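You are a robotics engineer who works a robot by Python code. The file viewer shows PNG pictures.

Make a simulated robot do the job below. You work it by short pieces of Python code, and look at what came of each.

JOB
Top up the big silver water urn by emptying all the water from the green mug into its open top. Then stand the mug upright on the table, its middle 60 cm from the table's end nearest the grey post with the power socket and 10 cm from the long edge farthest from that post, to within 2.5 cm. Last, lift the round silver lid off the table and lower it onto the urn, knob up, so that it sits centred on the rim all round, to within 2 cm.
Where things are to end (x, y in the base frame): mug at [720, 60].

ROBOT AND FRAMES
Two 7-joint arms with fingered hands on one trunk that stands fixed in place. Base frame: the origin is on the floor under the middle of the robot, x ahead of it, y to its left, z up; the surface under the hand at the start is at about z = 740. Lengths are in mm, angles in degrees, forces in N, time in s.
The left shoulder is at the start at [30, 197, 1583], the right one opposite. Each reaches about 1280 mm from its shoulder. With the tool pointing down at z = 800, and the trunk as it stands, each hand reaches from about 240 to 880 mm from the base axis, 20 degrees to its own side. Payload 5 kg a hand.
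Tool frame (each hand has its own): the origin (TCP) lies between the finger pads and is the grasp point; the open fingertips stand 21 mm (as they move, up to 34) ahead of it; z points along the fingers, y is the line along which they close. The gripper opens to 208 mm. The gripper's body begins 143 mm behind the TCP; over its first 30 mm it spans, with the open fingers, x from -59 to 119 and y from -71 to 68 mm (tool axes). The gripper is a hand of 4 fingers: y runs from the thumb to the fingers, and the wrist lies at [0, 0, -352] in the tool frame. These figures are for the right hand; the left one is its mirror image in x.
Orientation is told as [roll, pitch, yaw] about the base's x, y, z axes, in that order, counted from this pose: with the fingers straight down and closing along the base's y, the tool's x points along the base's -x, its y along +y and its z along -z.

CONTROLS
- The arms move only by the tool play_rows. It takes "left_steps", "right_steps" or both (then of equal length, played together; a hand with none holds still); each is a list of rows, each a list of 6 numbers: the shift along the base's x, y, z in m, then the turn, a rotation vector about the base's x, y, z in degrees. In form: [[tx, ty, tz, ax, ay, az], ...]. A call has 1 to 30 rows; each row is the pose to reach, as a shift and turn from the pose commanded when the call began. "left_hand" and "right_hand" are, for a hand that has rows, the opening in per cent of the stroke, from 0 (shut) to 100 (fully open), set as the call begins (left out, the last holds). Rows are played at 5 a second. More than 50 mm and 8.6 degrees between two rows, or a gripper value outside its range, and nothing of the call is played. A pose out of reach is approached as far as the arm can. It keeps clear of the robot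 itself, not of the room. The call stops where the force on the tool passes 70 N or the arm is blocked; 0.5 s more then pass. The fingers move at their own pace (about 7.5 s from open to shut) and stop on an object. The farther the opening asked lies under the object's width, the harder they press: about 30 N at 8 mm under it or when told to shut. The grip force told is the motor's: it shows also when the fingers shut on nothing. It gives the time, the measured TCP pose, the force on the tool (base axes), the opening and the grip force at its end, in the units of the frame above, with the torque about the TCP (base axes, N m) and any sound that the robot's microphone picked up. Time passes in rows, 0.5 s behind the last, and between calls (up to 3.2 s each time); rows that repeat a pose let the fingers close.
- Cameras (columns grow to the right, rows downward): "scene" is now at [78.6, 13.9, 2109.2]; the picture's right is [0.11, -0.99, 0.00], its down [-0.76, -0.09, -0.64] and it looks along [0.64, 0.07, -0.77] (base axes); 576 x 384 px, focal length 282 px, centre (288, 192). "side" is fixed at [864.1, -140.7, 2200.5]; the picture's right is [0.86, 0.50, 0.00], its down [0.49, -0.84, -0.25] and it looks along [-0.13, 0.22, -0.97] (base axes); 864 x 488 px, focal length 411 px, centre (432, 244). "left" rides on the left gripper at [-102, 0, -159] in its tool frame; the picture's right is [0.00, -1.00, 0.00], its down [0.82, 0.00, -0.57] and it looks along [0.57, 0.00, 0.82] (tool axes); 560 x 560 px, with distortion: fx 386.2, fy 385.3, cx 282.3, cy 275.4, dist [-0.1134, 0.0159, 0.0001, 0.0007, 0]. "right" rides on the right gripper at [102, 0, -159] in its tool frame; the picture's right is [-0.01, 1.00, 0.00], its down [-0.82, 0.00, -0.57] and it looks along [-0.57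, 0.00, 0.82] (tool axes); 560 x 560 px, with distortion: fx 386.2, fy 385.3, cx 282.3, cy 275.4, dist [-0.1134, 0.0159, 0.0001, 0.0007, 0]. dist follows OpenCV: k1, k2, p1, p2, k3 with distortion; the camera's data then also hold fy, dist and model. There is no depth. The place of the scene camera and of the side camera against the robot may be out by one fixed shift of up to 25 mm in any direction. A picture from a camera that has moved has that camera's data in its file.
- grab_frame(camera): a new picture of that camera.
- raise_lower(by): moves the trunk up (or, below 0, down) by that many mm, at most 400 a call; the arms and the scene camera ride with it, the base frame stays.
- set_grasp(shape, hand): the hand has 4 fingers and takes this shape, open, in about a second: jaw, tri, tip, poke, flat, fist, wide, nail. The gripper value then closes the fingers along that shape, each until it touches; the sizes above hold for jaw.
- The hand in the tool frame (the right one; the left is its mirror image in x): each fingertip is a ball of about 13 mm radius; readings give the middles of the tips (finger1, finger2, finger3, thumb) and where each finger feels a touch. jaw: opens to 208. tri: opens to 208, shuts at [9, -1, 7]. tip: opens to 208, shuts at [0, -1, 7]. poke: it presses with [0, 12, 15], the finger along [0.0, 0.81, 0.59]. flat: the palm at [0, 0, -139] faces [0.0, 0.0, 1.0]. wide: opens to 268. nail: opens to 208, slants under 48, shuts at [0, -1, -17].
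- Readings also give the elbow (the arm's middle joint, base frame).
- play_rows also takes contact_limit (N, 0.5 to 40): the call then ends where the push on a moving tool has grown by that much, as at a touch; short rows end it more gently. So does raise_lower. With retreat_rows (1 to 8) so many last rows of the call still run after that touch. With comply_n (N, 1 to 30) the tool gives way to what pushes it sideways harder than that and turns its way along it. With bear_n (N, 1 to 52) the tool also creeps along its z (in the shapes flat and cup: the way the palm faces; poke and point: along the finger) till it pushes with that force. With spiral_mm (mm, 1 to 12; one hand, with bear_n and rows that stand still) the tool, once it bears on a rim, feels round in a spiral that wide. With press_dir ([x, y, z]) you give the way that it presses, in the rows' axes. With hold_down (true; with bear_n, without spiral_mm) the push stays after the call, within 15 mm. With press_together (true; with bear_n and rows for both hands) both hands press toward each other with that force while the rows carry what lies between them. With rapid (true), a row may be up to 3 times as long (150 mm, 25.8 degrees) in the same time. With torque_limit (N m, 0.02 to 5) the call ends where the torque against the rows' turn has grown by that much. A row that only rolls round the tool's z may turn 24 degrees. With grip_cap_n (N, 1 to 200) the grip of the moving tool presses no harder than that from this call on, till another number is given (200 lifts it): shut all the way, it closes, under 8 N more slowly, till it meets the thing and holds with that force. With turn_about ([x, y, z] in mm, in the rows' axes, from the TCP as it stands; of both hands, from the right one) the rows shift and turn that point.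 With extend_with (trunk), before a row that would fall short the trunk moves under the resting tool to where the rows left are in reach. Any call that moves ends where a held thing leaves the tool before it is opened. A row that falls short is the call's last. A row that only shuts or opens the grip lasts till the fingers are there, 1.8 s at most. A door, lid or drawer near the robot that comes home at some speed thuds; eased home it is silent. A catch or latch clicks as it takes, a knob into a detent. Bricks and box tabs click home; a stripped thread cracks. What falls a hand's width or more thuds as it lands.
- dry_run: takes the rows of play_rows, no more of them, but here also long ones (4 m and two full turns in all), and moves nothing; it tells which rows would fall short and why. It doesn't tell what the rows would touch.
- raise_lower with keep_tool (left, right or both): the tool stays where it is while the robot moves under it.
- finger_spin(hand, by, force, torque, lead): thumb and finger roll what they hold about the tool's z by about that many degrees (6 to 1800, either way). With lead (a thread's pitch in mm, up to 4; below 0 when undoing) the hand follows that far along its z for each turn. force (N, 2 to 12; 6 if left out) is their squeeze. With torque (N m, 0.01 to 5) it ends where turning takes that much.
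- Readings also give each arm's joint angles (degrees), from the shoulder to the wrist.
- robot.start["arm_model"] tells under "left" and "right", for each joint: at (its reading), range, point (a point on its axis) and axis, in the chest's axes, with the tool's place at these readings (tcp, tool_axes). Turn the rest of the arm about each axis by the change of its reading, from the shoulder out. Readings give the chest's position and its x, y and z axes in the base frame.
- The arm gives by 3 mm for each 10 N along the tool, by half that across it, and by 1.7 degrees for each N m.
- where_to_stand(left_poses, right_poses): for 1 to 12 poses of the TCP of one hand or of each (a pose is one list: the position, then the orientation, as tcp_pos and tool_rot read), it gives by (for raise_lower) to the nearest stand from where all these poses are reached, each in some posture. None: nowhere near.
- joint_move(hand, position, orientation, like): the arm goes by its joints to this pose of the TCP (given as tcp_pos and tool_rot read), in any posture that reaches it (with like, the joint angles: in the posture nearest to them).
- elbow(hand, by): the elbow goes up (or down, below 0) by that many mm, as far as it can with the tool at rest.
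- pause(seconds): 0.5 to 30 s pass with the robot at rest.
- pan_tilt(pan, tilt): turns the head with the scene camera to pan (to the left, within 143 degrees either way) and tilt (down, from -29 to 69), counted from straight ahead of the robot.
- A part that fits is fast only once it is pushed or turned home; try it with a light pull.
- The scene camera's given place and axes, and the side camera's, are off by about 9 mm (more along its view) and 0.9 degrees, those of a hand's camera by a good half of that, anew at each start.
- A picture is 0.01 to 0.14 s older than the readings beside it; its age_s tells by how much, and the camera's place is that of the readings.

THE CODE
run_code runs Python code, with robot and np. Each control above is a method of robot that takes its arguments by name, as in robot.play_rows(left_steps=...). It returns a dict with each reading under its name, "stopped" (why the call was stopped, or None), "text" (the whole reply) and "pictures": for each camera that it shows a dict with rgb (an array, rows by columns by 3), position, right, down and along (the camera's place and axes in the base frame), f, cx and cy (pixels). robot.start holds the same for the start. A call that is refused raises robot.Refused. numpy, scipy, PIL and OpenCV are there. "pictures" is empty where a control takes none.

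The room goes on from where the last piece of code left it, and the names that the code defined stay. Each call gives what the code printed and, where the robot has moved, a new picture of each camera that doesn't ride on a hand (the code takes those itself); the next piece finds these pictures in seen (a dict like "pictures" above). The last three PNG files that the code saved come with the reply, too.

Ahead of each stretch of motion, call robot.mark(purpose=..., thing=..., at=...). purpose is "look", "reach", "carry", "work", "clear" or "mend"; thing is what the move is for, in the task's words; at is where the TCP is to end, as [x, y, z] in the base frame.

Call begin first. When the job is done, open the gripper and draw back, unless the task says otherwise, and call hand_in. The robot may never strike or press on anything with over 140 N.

Request:
begin()

```text
The code runs in /workdir/runs/start0.
clock: 0.0
left_tcp_pos: [610.8, 441.2, 1449.5]
left_tool_rot: [-0.1, 0.2, 0.0]
left_force: [-0.3, 0.1, 0.6]
left_moment: [-0.02, -0.02, -0.03]
left_opening: 208.0
left_finger_force: 0.0
left_shape: jaw
left_fingertips: [[-36.9, 116.8, 8.6], [0.1, 116.7, 7.9], [37.7, 117.5, 8.0], [-0.1, -119.4, 6.2]]
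left_joint angles: [8.8, 16.7, -7.3, 99.2, -19.9, 60.0, 83.6]
left_elbow: [206.5, 380.5, 1992.4]
right_tcp_pos: [694.2, -84.8, 1392.5]
right_tool_rot: [-0.1, 0.2, 0.0]
right_force: [0.3, 0.4, 0.8]
right_moment: [0.01, 0.02, -0.02]
right_opening: 207.9
right_finger_force: 0.0
right_shape: jaw
right_fingertips: [[37.1, 114.9, 8.8], [0.1, 116.2, 9.0], [-37.8, 116.3, 8.8], [0.1, -119.2, 5.9]]
right_joint angles: [-19.4, 35.3, -7.9, 94.5, -18.1, 56.1, -66.3]
right_elbow: [326.6, -229.0, 1959.3]
trunk travel left (down, up): [-435.0, 55.0]
chest position: [7.0, 1.7, 1581.2]
chest axes: [[1.0, -0.0002, -0.0038], [0.0002, 1.0, -0.0013], [0.0038, 0.0012, 1.0]]
head pan, tilt: [6.4, 50.1]
at 0 s; pictures: scene, side
```

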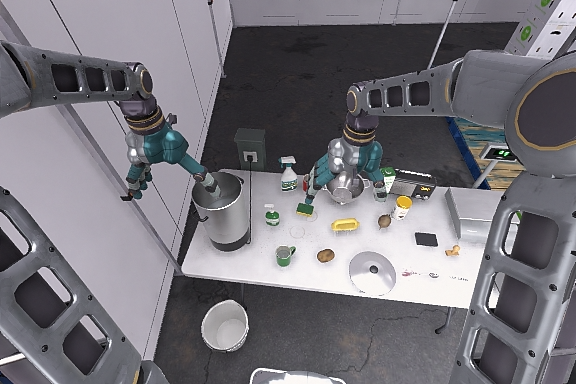

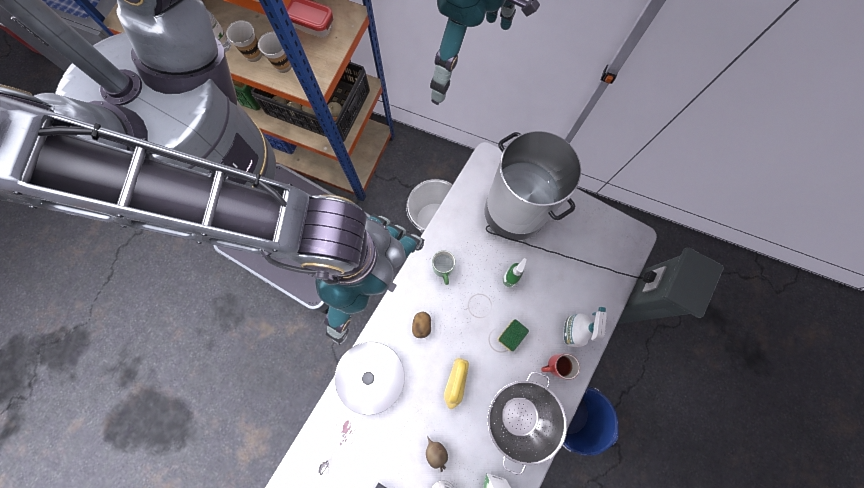

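```python
from PIL import Image
import cv2, json
S=robot.start
print(S.keys())
print(json.dumps(S['arm_model'],default=lambda o:o.tolist() if hasattr(o,'tolist') else str(o)))
P=dict(S['pictures'])
for c in ['left','right']:
    r=robot.grab_frame(camera=c); P[c]=r['pictures'][c]
for k,v in P.items():
    print(k,{a:b for a,b in v.items() if a!='rgb'})
def crop(p,box,s,name):
    im=Image.fromarray(p['rgb']).crop(box); im=im.resize((int(im.width*s),int(im.height*s)),Image.BICUBIC); im.save(name)
crop(P['scene'],(170,140,430,310),5,'a.png')
Image.fromarray(np.hstack([P['left']['rgb'],P['right']['rgb']])).save('c.png')
crop(P['side'],(320,110,680,440),3.5,'b.png')
```

```text
dict_keys(['stopped', 'text', 'clock', 'left_tcp_pos', 'left_tool_rot', 'left_force', 'left_moment', 'left_opening', 'left_finger_force', 'left_shape', 'left_fingertips', 'left_joint angles', 'left_elbow', 'right_tcp_pos', 'right_tool_rot', 'right_force', 'right_moment', 'right_opening', 'right_finger_force', 'right_shape', 'right_fingertips', 'right_joint angles', 'right_elbow', 'trunk travel left (down, up)', 'chest position', 'chest axes', 'head pan, tilt', 'pictures', 'arm_model'])
{"left": {"at": [8.84, 16.68, -7.29, 99.24, -19.91, 59.97, 83.64], "range": [[-129.0, 129.0], [-84.0, 118.0], [-147.0, 147.0], [2.0, 147.0], [-164.0, 164.0], [-115.0, 115.0], [-172.0, 172.0]], "point": [[24.5, 134.1, -165.2], [23.9, 194.9, 2.1], [64.1, 247.8, 129.3], [197.7, 378.1, 410.7], [338.0, 408.5, 376.0], [597.4, 437.5, 227.5], [597.9, 437.6, 157.5]], "axis": [[-0.0036, 0.3417, 0.9398], [-0.1523, 0.9286, -0.3383], [-0.2803, -0.3688, -0.8863], [-0.2714, 0.916, -0.2953], [-0.8638, -0.0965, 0.4945], [-0.1106, 0.9939, 0.0008], [-0.0068, -0.0015, 1.0]], "slides": [false, false, false, false, false, false, false], "tcp":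 [599.8, 438.0, -124.6], "tool_axes": [[-1.0, 0.0002, -0.0068], [0.0002, 1.0, 0.0015], [0.0068, 0.0015, -1.0]]}, "right": {"at": [-19.43, 35.32, -7.94, 94.55, -18.14, 56.15, -66.33], "range": [[-129.0, 129.0], [-84.0, 118.0], [-147.0, 147.0], [2.0, 147.0], [-164.0, 164.0], [-115.0, 115.0], [-172.0, 172.0]], "point": [[24.6, -137.6, -165.6], [23.9, -198.9, 1.6], [101.7, -213.2, 121.3], [318.1, -232.6, 379.8], [452.2, -188.6, 336.0], [681.7, -88.3, 170.4], [682.2, -88.2, 100.4]], "axis": [[0.0036, 0.3441, -0.939], [-0.334, 0.8854, 0.3232], [0.5421, -0.1001, 0.8344], [-0.2242, 0.9396, 0.2584], [0.7644, 0.3341, -0.5515], [-0.4013, 0.916, -0.0013], [0.0067, 0.0015, -1.0]], "slides": [false, false, false, false, false, false, false], "tcp": [684.1, -87.8, -181.8], "tool_axes": [[-1.0, 0.0002, -0.0067], [0.0002, 1.0, 0.0015], [0.0067, 0.0015, -1.0]]}}
scene {'position': array([  78.6,   13.9, 2109.2]), 'right': array([ 1.117e-01, -9.937e-01,  8.000e-04]), 'down': array([-0.7643, -0.0864, -0.639 ]), 'along': array([ 0.6351,  0.0707, -0.7692]), 'f': 281.9, 'cx': 288.0, 'cy': 192.0, 'age_s': 0.102}
right {'position': array([ 594.2,  -82.8, 1552.3]), 'right': array([5.3e-03, 1.0e+00, 9.0e-04]), 'down': array([ 0.8206, -0.005 ,  0.5715]), 'along': array([ 0.5715, -0.0023, -0.8206]), 'f': 386.2, 'cx': 282.3, 'cy': 275.4, 'fy': 385.3, 'dist': array([-1.134e-01,  1.590e-02,  1.000e-04,  7.000e-04,  0.000e+00]), 'model': 'radial', 'age_s': 0.09}
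left {'position': array([ 713. ,  441.9, 1607.8]), 'right': array([ 5.e-03, -1.e+00,  2.e-04]), 'down': array([-0.8203, -0.0039,  0.572 ]), 'along': array([-0.572 , -0.003 , -0.8203]), 'f': 386.2, 'cx': 282.3, 'cy': 275.4, 'fy': 385.3, 'dist': array([-1.134e-01,  1.590e-02,  1.000e-04,  7.000e-04,  0.000e+00]), 'model': 'radial', 'age_s': 0.116}
side {'position': array([ 864.1, -140.7, 2200.5]), 'right': array([0.8642, 0.5031, 0.    ]), 'down': array([ 0.4871, -0.8367, -0.2505]), 'along': array([-0.126 ,  0.2165, -0.9681]), 'f': 411.4, 'cx': 432.0, 'cy': 244.0, 'age_s': 0.115}
at 0 s; pictures: a.png, c.png, b.png
```

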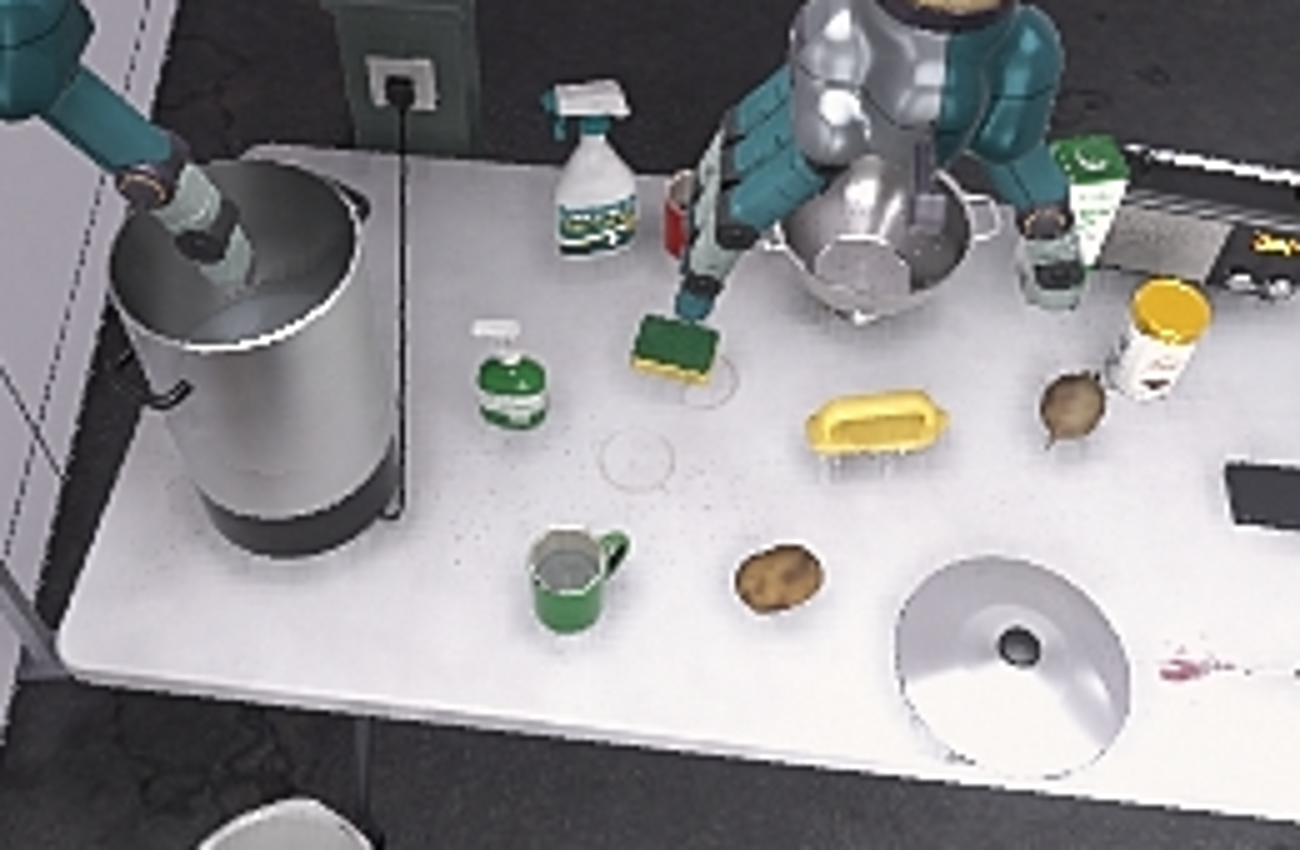

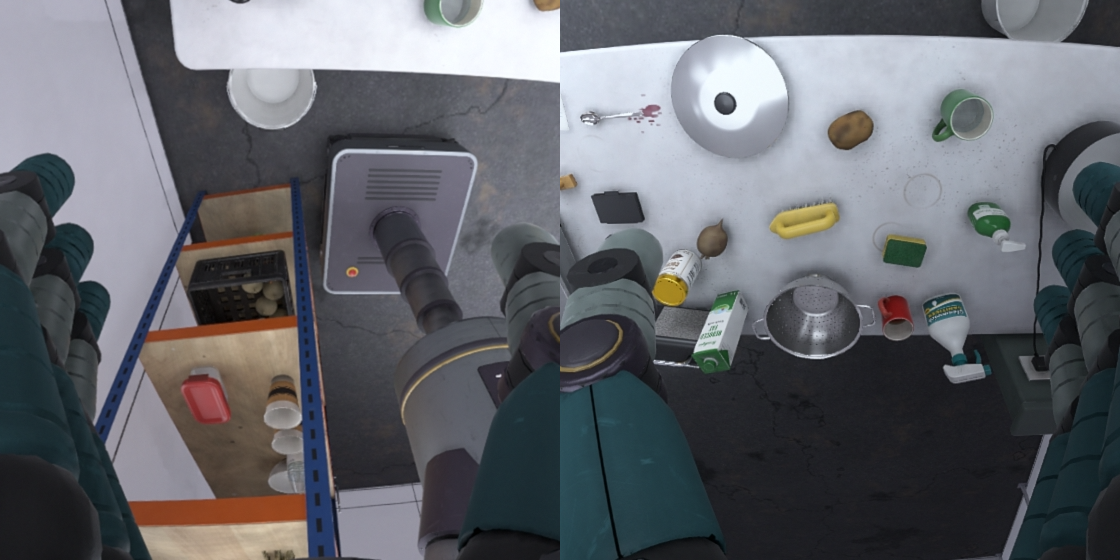

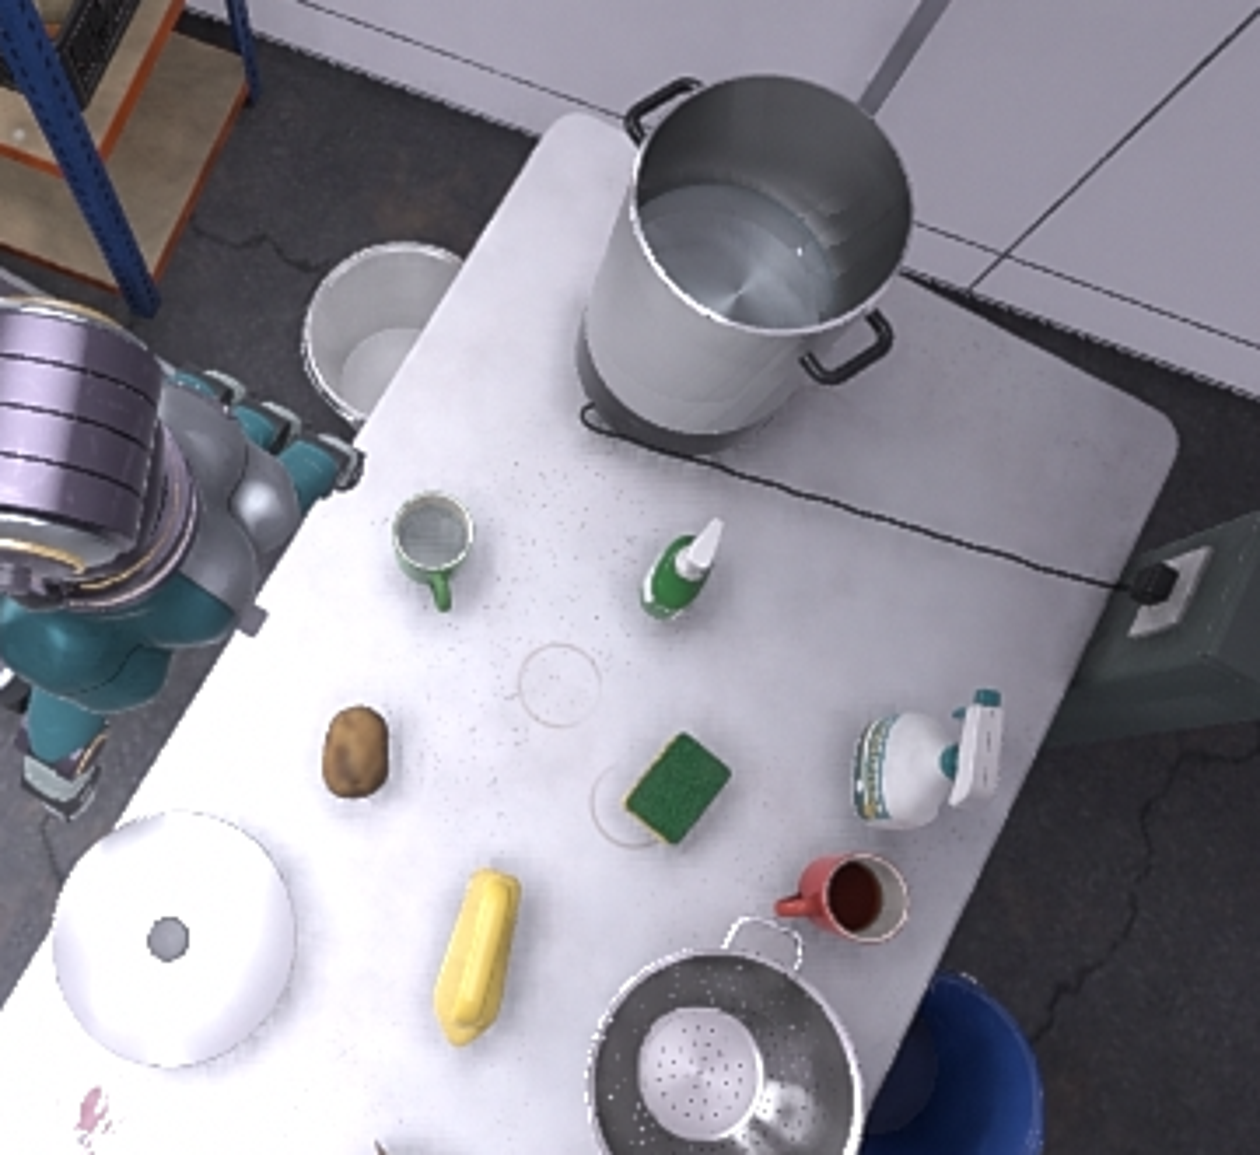

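```python
from scipy.spatial.transform import Rotation as Rot
from scipy.optimize import least_squares
from PIL import ImageDraw
np.set_printoptions(precision=2,suppress=True,linewidth=160)
def Kof(p): return np.array([[p['f'],0,p['cx']],[0,p.get('fy',p['f']),p['cy']],[0,0,1.]])
def Rof(p): return np.array([p['right'],p['down'],p['along']])
def proj(p,X):
    X=np.atleast_2d(np.array(X,float)); c=(X-p['position'])@Rof(p).T
    x=c[:,0]/c[:,2]; y=c[:,1]/c[:,2]
    if 'dist' in p:
        k1,k2,p1,p2,k3=p['dist']; r2=x*x+y*y; d=1+k1*r2+k2*r2*r2
        x,y=x*d+2*p1*x*y+p2*(r2+2*x*x), y*d+p1*(r2+2*y*y)+2*p2*x*y
    return np.c_[p['f']*x+p['cx'],p.get('fy',p['f'])*y+p['cy']]
def ray(p,uv):
    uv=np.atleast_2d(np.array(uv,float))
    n=cv2.undistortPoints(uv.reshape(-1,1,2),Kof(p),np.array(p.get('dist',np.zeros(5)),float)).reshape(-1,2)
    d=np.c_[n,np.ones(len(n))]@Rof(p); return d/np.linalg.norm(d,axis=1)[:,None]
def onz(p,uv,z):
    d=ray(p,uv); return p['position']+d*((z-p['position'][2])/d[:,2])[:,None]
def tri(obs):
    A=np.zeros((3,3));b=np.zeros(3)
    for p,uv in obs:
        d=ray(p,uv)[0];M=np.eye(3)-np.outer(d,d);A+=M;b+=M@p['position']
    X=np.linalg.solve(A,b); return X,[ (proj(p,X)[0]-uv).round(1) for p,uv in obs]
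def zoom(p,c,h,s,curves=None,gain=None):
    x0,y0=int(c[0]-h),int(c[1]-h)
    im=Image.fromarray(p['rgb']).crop((x0,y0,x0+2*h,y0+2*h)).resize((int(2*h*s),int(2*h*s)),Image.BICUBIC)
    d=ImageDraw.Draw(im)
    st=10 if h<=45 else (20 if h<=100 else 50)
    for u in range((x0//st+1)*st,x0+2*h,st):
        X=(u-x0+.5)*s; d.line([(X,0),(X,8)],fill=(255,0,0)); d.text((X+2,8),str(u),fill=(255,0,0))
    for v in range((y0//st+1)*st,y0+2*h,st):
        Y=(v-y0+.5)*s; d.line([(0,Y),(8,Y)],fill=(255,0,0)); d.text((10,Y-4),str(v),fill=(255,0,0))
    for cv in (curves or []):
        uv=(proj(p,cv)-[x0,y0]+.5)*s
        for u,v in uv: d.ellipse([u-1,v-1,u+1,v+1],fill=(255,0,255))
    return np.array(im)
def save(rows,name):
    Image.fromarray(np.vstack([np.hstack(r) for r in rows])).save(name)
save([[zoom(P['scene'],(285,256),20,14),zoom(P['side'],(444,266),20,14)],[zoom(P['right'],(402,115),40,7),zoom(P['left'],(454,20),40,7)]],'a.png')
save([[zoom(P['scene'],(373,273),30,10),zoom(P['side'],(370,378),40,7.5),zoom(P['right'],(170,96),75,4)]],'b.png')
save([[zoom(P['scene'],(222,210),50,8),zoom(P['side'],(535,185),64,6.25)]],'c.png')
print('knob',tri([(P['scene'],(373.3,268.8)),(P['side'],(367.6,377.8)),(P['right'],(165,103))]))
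print('mug',tri([(P['scene'],(283,252.3)),(P['side'],(443.3,261.3)),(P['right'],(410.5,117))]))
print(onz(P['left'],[(200,69),(400,74),(550,80),(175,45),(170,2)],740))
print(onz(P['right'],[(10,50),(100,42),(300,35),(500,42)],740))
print(onz(P['side'],[(476,149),(422,238),(280,465),(590,192),(645,223)],740))
print(onz(P['scene'],[(190,275),(330,290),(430,302),(185,262),(197,235)],740))
```

```text
knob (array([ 726.7 , -324.13,  780.59]), [array([-3.9, -0.2]), array([0.2, 0.7]), array([-9.2, -0.8])])
mug (array([743.75, 128.72, 842.87]), [array([-3.2, -1.9]), array([-1.9, -0.7]), array([-9.3, -0.5])])
[[ 624.85  610.42  740.  ]
 [ 619.04  197.58  740.  ]
 [ 627.15 -137.13  740.  ]
 [ 671.72  657.03  740.  ]
 [ 749.36  658.19  740.  ]]
[[ 616.36 -617.07  740.  ]
 [ 617.12 -428.24  740.  ]
 [ 618.07  -49.68  740.  ]
 [ 617.27  333.66  740.  ]]
[[ 629.76  603.01  740.  ]
 [ 630.72  187.11  740.  ]
 [ 620.88 -695.47  740.  ]
 [1089.2   663.25  740.  ]
 [1317.5   653.81  740.  ]]
[[ 609.39  572.54  740.  ]
 [ 611.85 -134.44  740.  ]
 [ 607.28 -609.5   740.  ]
 [ 675.31  622.14  740.  ]
 [ 840.58  611.37  740.  ]]
at 0 s; pictures: a.png, b.png, c.png
```

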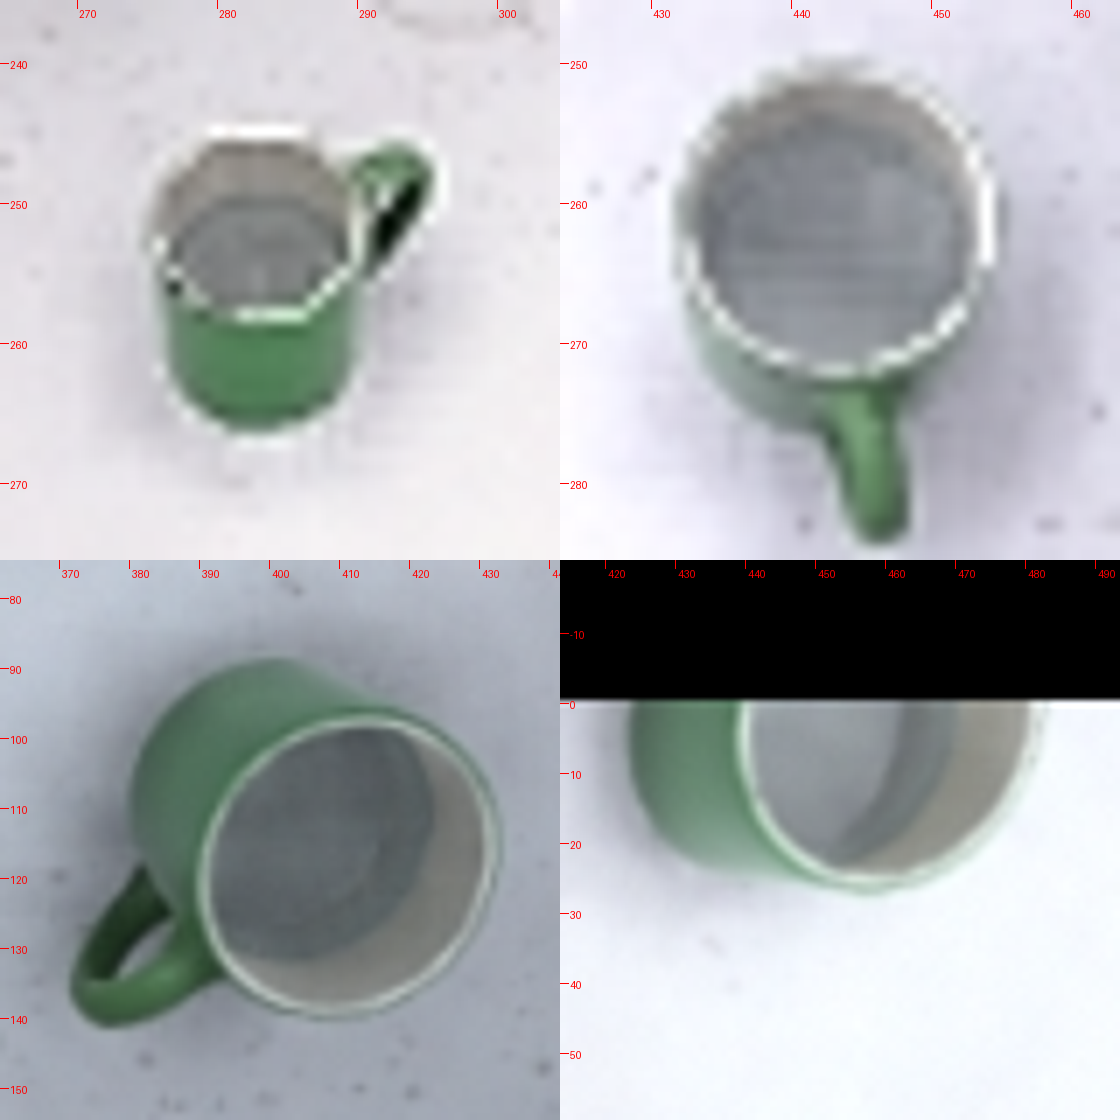

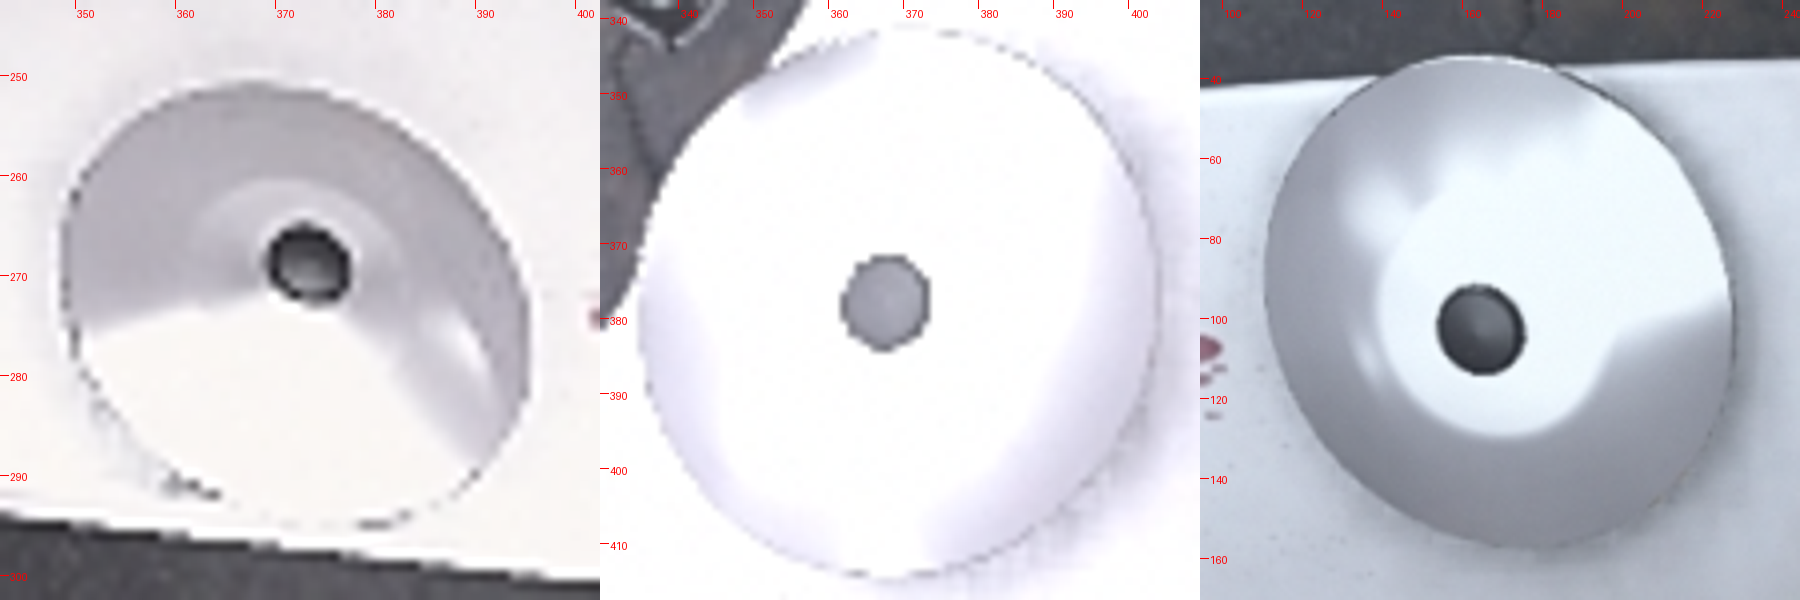

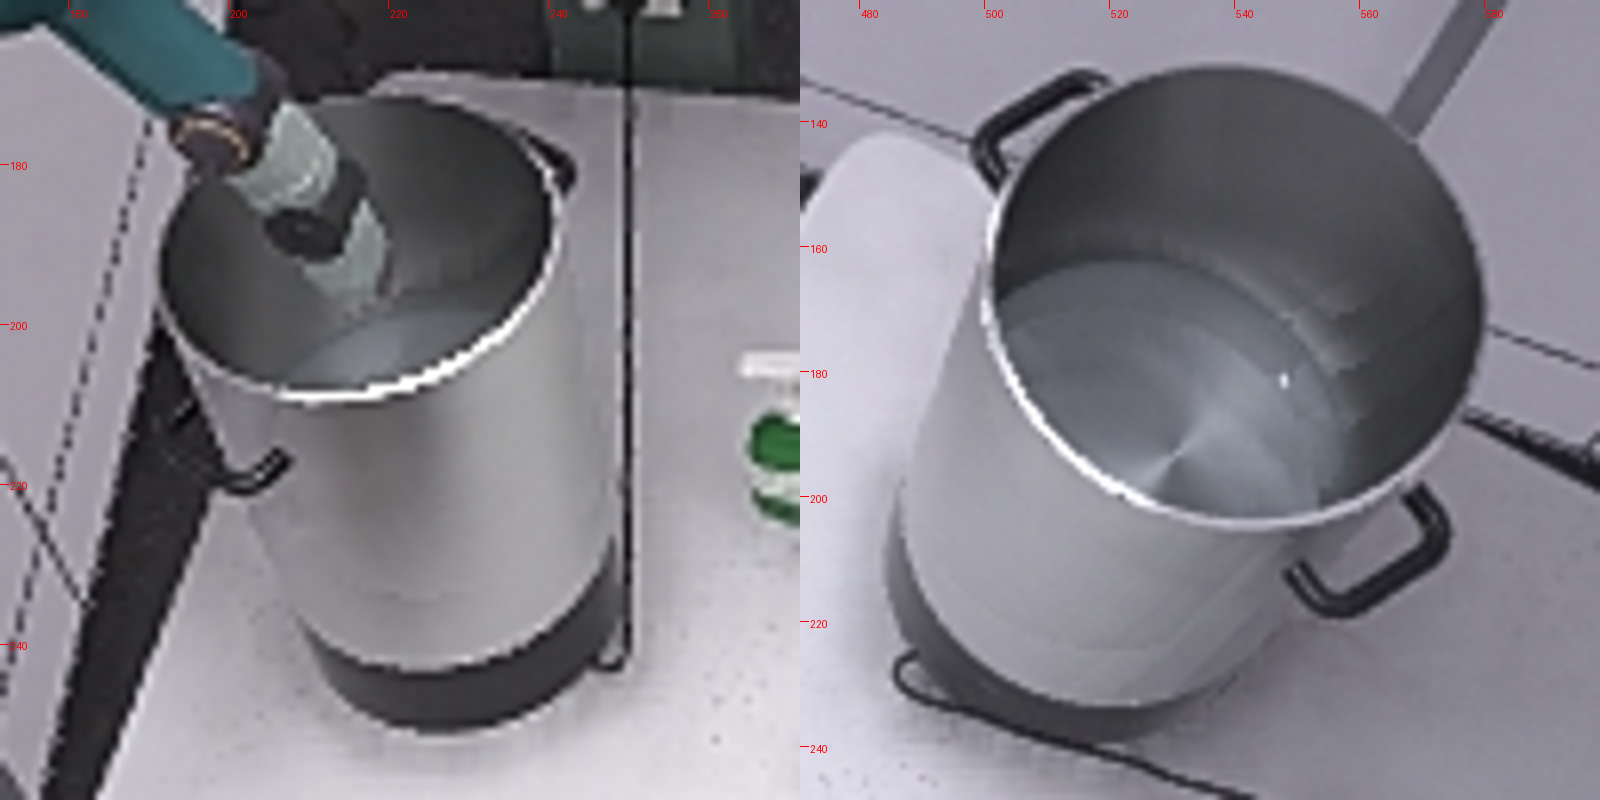

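```python
def Z(pts,o,s,off=(0,0)): return (np.array(pts,float)-off)/s+o-.5
obs=[ # cam, circle, px
('scene','mug',Z([(258,131),(360,225),(270,317),(157,235)],(265,236),14)),
('side','mug',Z([(835,72),(987,220),(840,372),(685,225)],(424,246),14,(560,0))),
('right','mug',Z([(365,721),(492,850),(330,1010),(203,885),(250,772),(445,960)],(362,75),7,(0,560))),
('left','mug',Z([(745,735),(870,880),(1033,725),(790,848),(975,840)],(414,-20),7,(560,560))),
('right','mugb',Z([(131,805),(275,659),(180,700)],(362,75),7,(0,560))),
('scene','mugb',Z([(258,431),(190,402),(330,400)],(265,236),14)),
('left','mugb',Z([(628,745),(660,830),(720,862)],(414,-20),7,(560,560))),
('scene','lid',Z([(250,82),(62,260),(529,350),(375,525),(440,165),(120,130),(85,375),(478,475)],(343,243),10)),
('side','lid',Z([(920,32),(1160,290),(890,577),(640,310),(1090,105),(700,120),(720,505),(1080,495)],(330,338),7.5,(600,0))),
('right','lid',Z([(1478,55),(1264,275),(1733,320),(1530,548),(1335,112),(1660,145),(1340,460),(1680,475)],(95,21),4,(1200,0))),
('scene','urn',Z([(158,265),(330,397),(556,215),(410,95),(480,335),(215,365),(510,130)],(172,160),8)),
('side','urn',Z([(1230,64),(1486,300),(1250,524),(988,280),(1060,445),(1410,135),(1420,462),(1060,125)],(471,121),6.25,(800,0))),
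('scene','urnb',Z([(440,733),(340,685),(560,695)],(172,160),8)),
('side','urnb',Z([(884,570),(1100,742)],(471,121),6.25,(800,0))),
]
save([[zoom(P['scene'],(297,232),20,10),zoom(P['side'],(480,306),20,10),zoom(P['right'],(363,190),25,8)],
[zoom(P['scene'],(305,210),20,10),zoom(P['side'],(513,336),20,10),zoom(P['right'],(345,250),25,8)],
[zoom(P['scene'],(420,274),20,10),zoom(P['side'],(335,450),40,5),zoom(P['right'],(62,115),50,4)]],'a.png')
save([[zoom(P['scene'],(205,258),30,8),zoom(P['side'],(470,170),40,6),zoom(P['left'],(205,42),40,6)],
[zoom(P['scene'],(310,200),20,12),zoom(P['side'],(440,90),20,12),zoom(P['right'],(500,180),60,4)]],'b.png')
```

```text
at 0 s; pictures: a.png, b.png
```

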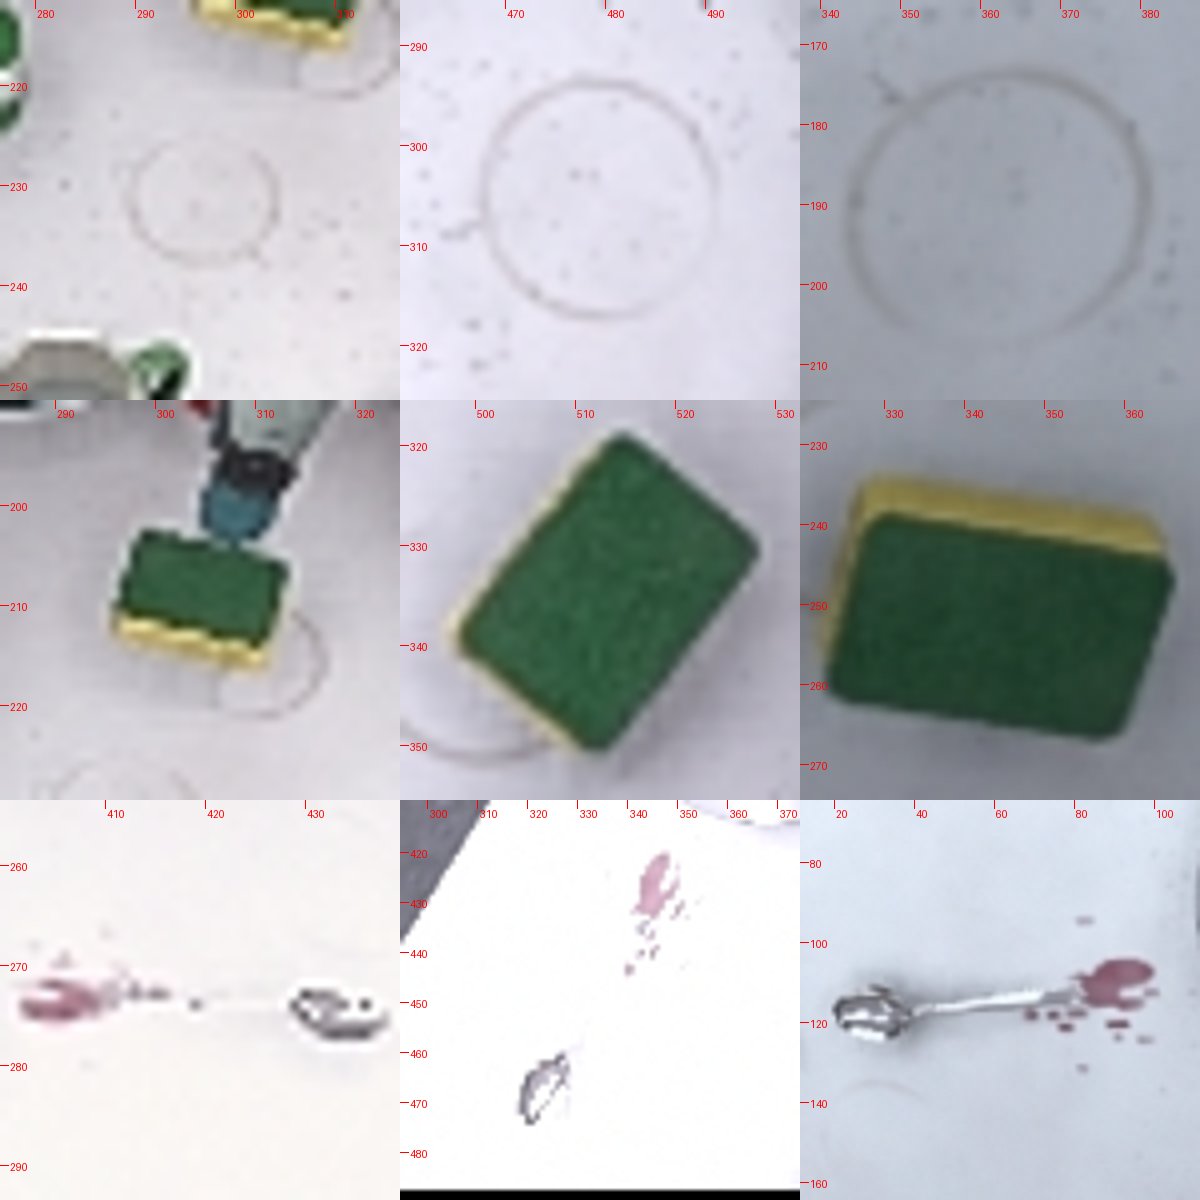

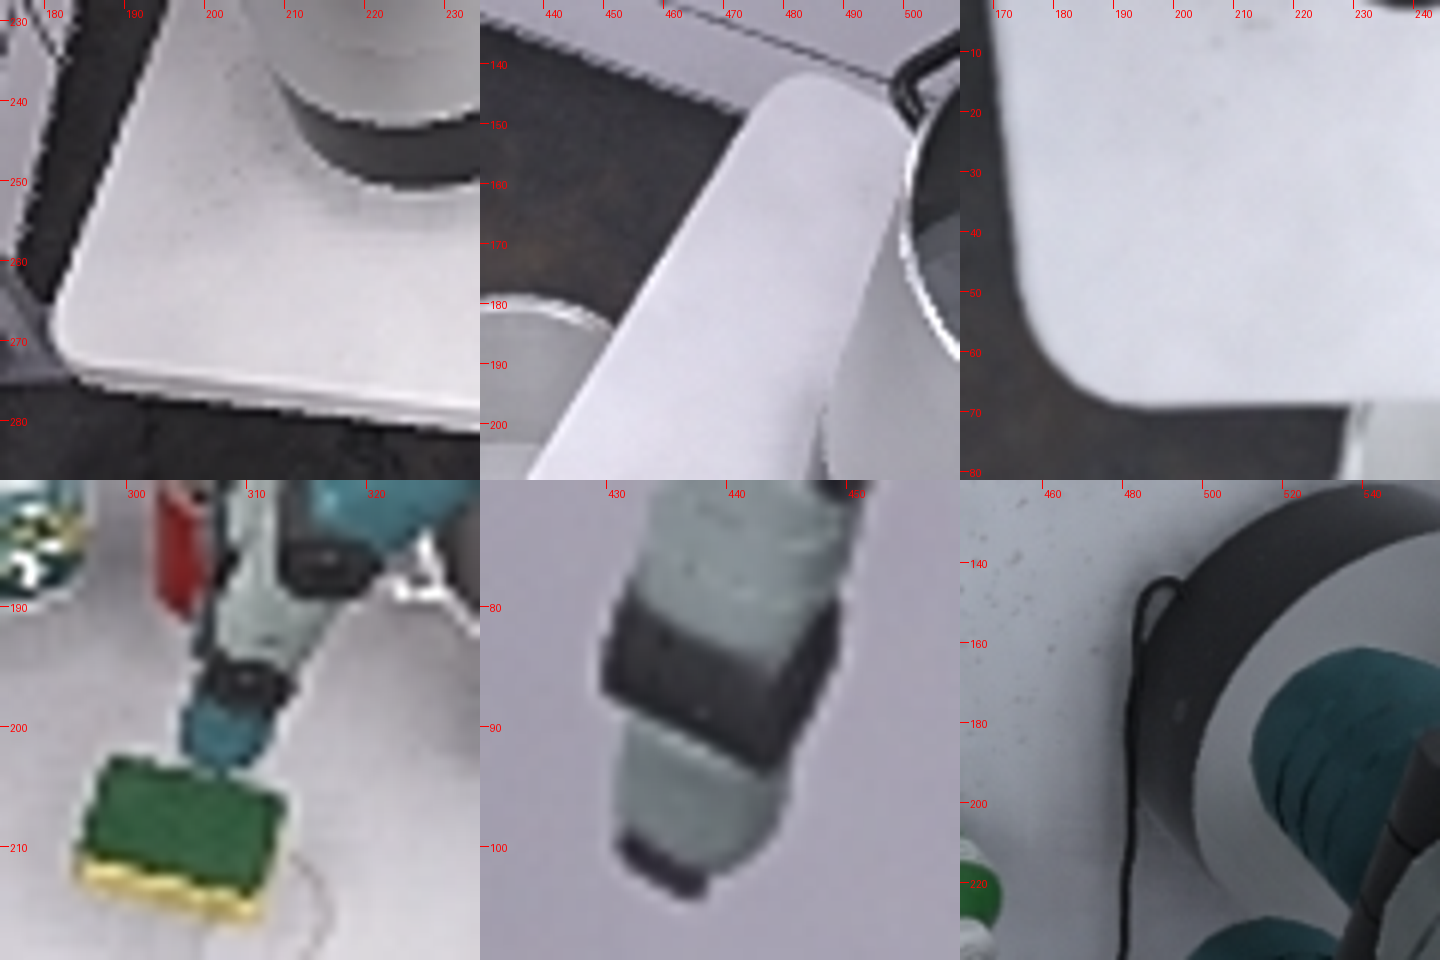

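```python
def toolR(rpy): return Rot.from_euler('xyz',rpy,degrees=True).as_matrix()@np.diag([-1,1,-1.])
def rpyof(R): return Rot.from_matrix(R@np.diag([-1,1,-1.])).as_euler('xyz',degrees=True)
def tips(r,h): return np.array(r[h+'_tcp_pos'])+np.array(r[h+'_fingertips'])@toolR(r[h+'_tool_rot']).T
from scipy.ndimage import map_coordinates
def edge(p,uv,n,w=5,sign=1):
    g=p['rgb'].astype(float).mean(2); t=np.arange(-w,w+.01,.1); n=np.array(n,float); n/=np.linalg.norm(n)
    q=np.array(uv)+t[:,None]*n; v=map_coordinates(g,[q[:,1],q[:,0]],order=3,mode='nearest')
    d=np.gradient(v); d=d*sign if sign else abs(d); return q[np.argmax(d)]
lines=[('left',0,620,[edge(P['left'],u,(0,-1)) for u in [(205,69),(220,69),(330,70),(400,73),(470,76),(540,80)]]),
('left',1,660,[edge(P['left'],u,(1,0)) for u in [(170,5),(172,25),(174,42)]]),
('right',0,620,[edge(P['right'],u,(0,1)) for u in [(10,50),(60,46),(110,42),(230,36),(300,35),(400,37),(545,45)]]),
('side',0,620,[edge(P['side'],u,(.85,.5)) for u in [(470,154),(460,170),(375,312),(320,402),(280,466)]]),
('side',1,660,[edge(P['side'],u,(-.45,.9),3) for u in [(600,199),(620,209),(640,220)]]),
('scene',1,660,[edge(P['scene'],u,(.93,.35),3) for u in [(184,259),(188,247),(193,234)]]),
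('scene',0,620,[np.array(u) for u in [(195,274.2),(230,277.8)]]),
]
obs2=obs+[('right','urnb',Z([(1280,493),(1210,548),(1152,630),(1160,815)],(440,120),4,(960,480))),
('right','urnm',Z([(1400,540),(1290,607),(1215,720),(1194,810)],(440,120),4,(960,480))),
('scene','urnm',Z([(420,671),(340,650),(540,630),(600,560)],(172,160),8)),
('side','urnm',Z([(1090,707),(960,660),(903,570),(1200,685)],(471,121),6.25,(800,0)))]
pts={'ring':([900,100,740],{'scene':(297,231.5),'side':(479.5,305.5),'right':(362.3,190.3)},True),
'sponge':([1050,50,770],{'scene':(304.7,208.3),'side':(513.3,334.7),'right':(344.3,252.8)},False),
'st':([740,-480,740],{'scene':(401.5,274),'side':(347.7,420),'right':(99.8,107)},True),
'dot':([750,-560,740],{'scene':(419,273.8),'side':(340.3,443.3),'right':(69.3,118)},True),
'knob':([727,-324,790],{'scene':(373.3,268.9),'side':(367.6,377.9),'right':(164.7,102.9)},False)}
known=[('scene',tips(S,'right')[0],(308.3,199.8)),('side',tips(S,'left')[3],(437.5,96)),('scene',tips(S,'left')[3],(215.5,193.5))]
circ0={'mug':[744,129,835,37],'mugb':[744,129,743,38],'lid':[727,-324,755,125],'urn':[850,430,1130,120],'urnb':[850,430,740,120],'urnm':[850,430,800,120]}
cams=['scene','side','left','right']
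def adj(p,d):
    q=dict(p); R=Rof(p); q['position']=p['position']+d[:3]@R
    R2=Rot.from_rotvec(np.radians(d[3:])).as_matrix()@R; q['right'],q['down'],q['along']=R2; return q
def unpack(x):
    D={c:x[6*i:6*i+6] for i,c in enumerate(cams)}; k=24
    C={};Q={}
    for n in circ0: C[n]=x[k:k+4];k+=4
    for n in pts: Q[n]=x[k:k+3];k+=3
    return D,C,Q,x[k]
def cres(p,uv,c):
    X=onz(p,uv,c[2]); d=X[:,:2]-c[:2]; Y=np.c_[c[:2]+d/np.linalg.norm(d,axis=1)[:,None]*c[3],X[:,2]]
    return np.linalg.norm(proj(p,Y)-uv,axis=1)*np.sign(np.linalg.norm(d,axis=1)-c[3])
def res(x):
    D,C,Q,zt=unpack(x); A={c:adj(P[c],D[c]) for c in cams}; r=[]
    for c in cams:
        s=(14,.6) if c in('scene','side') else (3.5,.35)
        r+=list(D[c][:3]/s[0])+list(D[c][3:]/s[1])
    for c,n,uv in obs2: r+=list(cres(A[c],uv+.5*(c in('scene','side')),C[n])/.5)
    for c,ax,val,uv in lines: r+=list((onz(A[c],np.array(uv)+.5*(c in('scene','side')),zt-3)[:,ax]-val)/4)
    for n,(x0,o,on) in pts.items():
        for c,uv in o.items(): r+=list((proj(A[c],Q[n])[0]-uv-.5*(c in('scene','side')))/.5)
        if on: r.append((Q[n][2]-zt)/.3)
    for c,X,uv in known: r+=list((proj(A[c],X)[0]-uv-.5)/1.5)
    r+=list((C['mug'][:2]-C['mugb'][:2])/.3)+[(C['mugb'][2]-zt-4)/2]+list((C['urn'][:2]-C['urnb'][:2])/.3)+list((C['urn'][:2]-C['urnm'][:2])/.3)+[(C['urnb'][2]-zt-2)/2,(zt-740)/3]
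    return np.array(r)
x0=np.r_[np.zeros(24),np.concatenate(list(circ0.values())),np.concatenate([v[0] for v in pts.values()]),740.]
sol=least_squares(res,x0,loss='soft_l1'); D,C,Q,zt=unpack(sol.x)
sd=np.sqrt(np.diag(np.linalg.inv(sol.jac.T@sol.jac)))
print(sol.cost,len(sol.fun),abs(sol.fun).max()); print(D);print(C);print(Q,zt); print(unpack(sd)[1:])
A={c:adj(P[c],D[c]) for c in cams}
for c in('scene','side'): A[c]['cx']-=.5;A[c]['cy']-=.5
def circle(c,n=60):
    t=np.linspace(0,2*np.pi,n,endpoint=False); return np.c_[c[0]+c[3]*np.cos(t),c[1]+c[3]*np.sin(t),np.full(n,c[2])]
cs=[circle(c) for c in C.values()]+[circle([*Q['knob'],20],20)]
save([[zoom(A['scene'],(285,256),20,14,cs),zoom(A['side'],(444,266),20,14,cs)],[zoom(A['right'],(402,115),40,7,cs),zoom(A['left'],(454,20),40,7,cs)]],'a.png')
save([[zoom(A['scene'],(373,273),30,10,cs),zoom(A['side'],(370,378),40,7.5,cs),zoom(A['right'],(170,96),75,4,cs)]],'b.png')
save([[zoom(A['scene'],(222,210),50,8,cs),zoom(A['side'],(535,185),64,6.25,cs)]],'c.png')
```

```text
35.86180124135031 189 6.659351721869939
{'scene': array([ -9.82, -13.2 ,   4.68,   0.13,   0.64,   0.14]), 'side': array([  2.03, -18.3 ,  -0.43,   0.48,   0.07,   0.37]), 'left': array([-0.29,  0.34,  0.62,  0.23,  0.03,  0.  ]), 'right': array([-1.79, -1.13,  0.42,  0.24,  0.66,  0.25])}
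{'mug': array([749.59, 136.47, 840.54,  36.88]), 'mugb': array([749.61, 136.49, 744.83,  35.78]), 'lid': array([ 729.29, -316.8 ,  757.89,  116.35]), 'urn': array([ 871.51,  453.13, 1135.83,  111.78]), 'urnb': array([871.49, 453.13, 743.7 , 109.28]), 'urnm': array([871.48, 453.1 , 846.55, 116.37])}
{'ring': array([930.71,  82.35, 741.2 ]), 'sponge': array([1078.35,   50.76,  767.42]), 'st': array([ 739.71, -469.07,  741.22]), 'dot': array([ 757.54, -541.76,  741.21]), 'knob': array([ 728.69, -315.94,  792.9 ])} 741.2127511931792
({'mug': array([1.22, 2.  , 3.66, 0.38]), 'mugb': array([1.25, 2.02, 3.51, 1.01]), 'lid': array([1.42, 3.92, 4.92, 0.81]), 'urn': array([2.01, 2.25, 3.95, 0.88]), 'urnb': array([2.  , 2.27, 3.55, 1.64]), 'urnm': array([2.02, 2.26, 6.23, 2.77])}, {'ring': array([2.07, 2.51, 2.99]), 'sponge': array([3.24, 2.65, 5.89]), 'st': array([1.74, 4.61, 2.99]), 'dot': array([1.93, 5.06, 2.99]), 'knob': array([1.7 , 4.13, 6.68])}, np.float64(2.9779928664833983))
at 0 s; pictures: a.png, b.png, c.png
```

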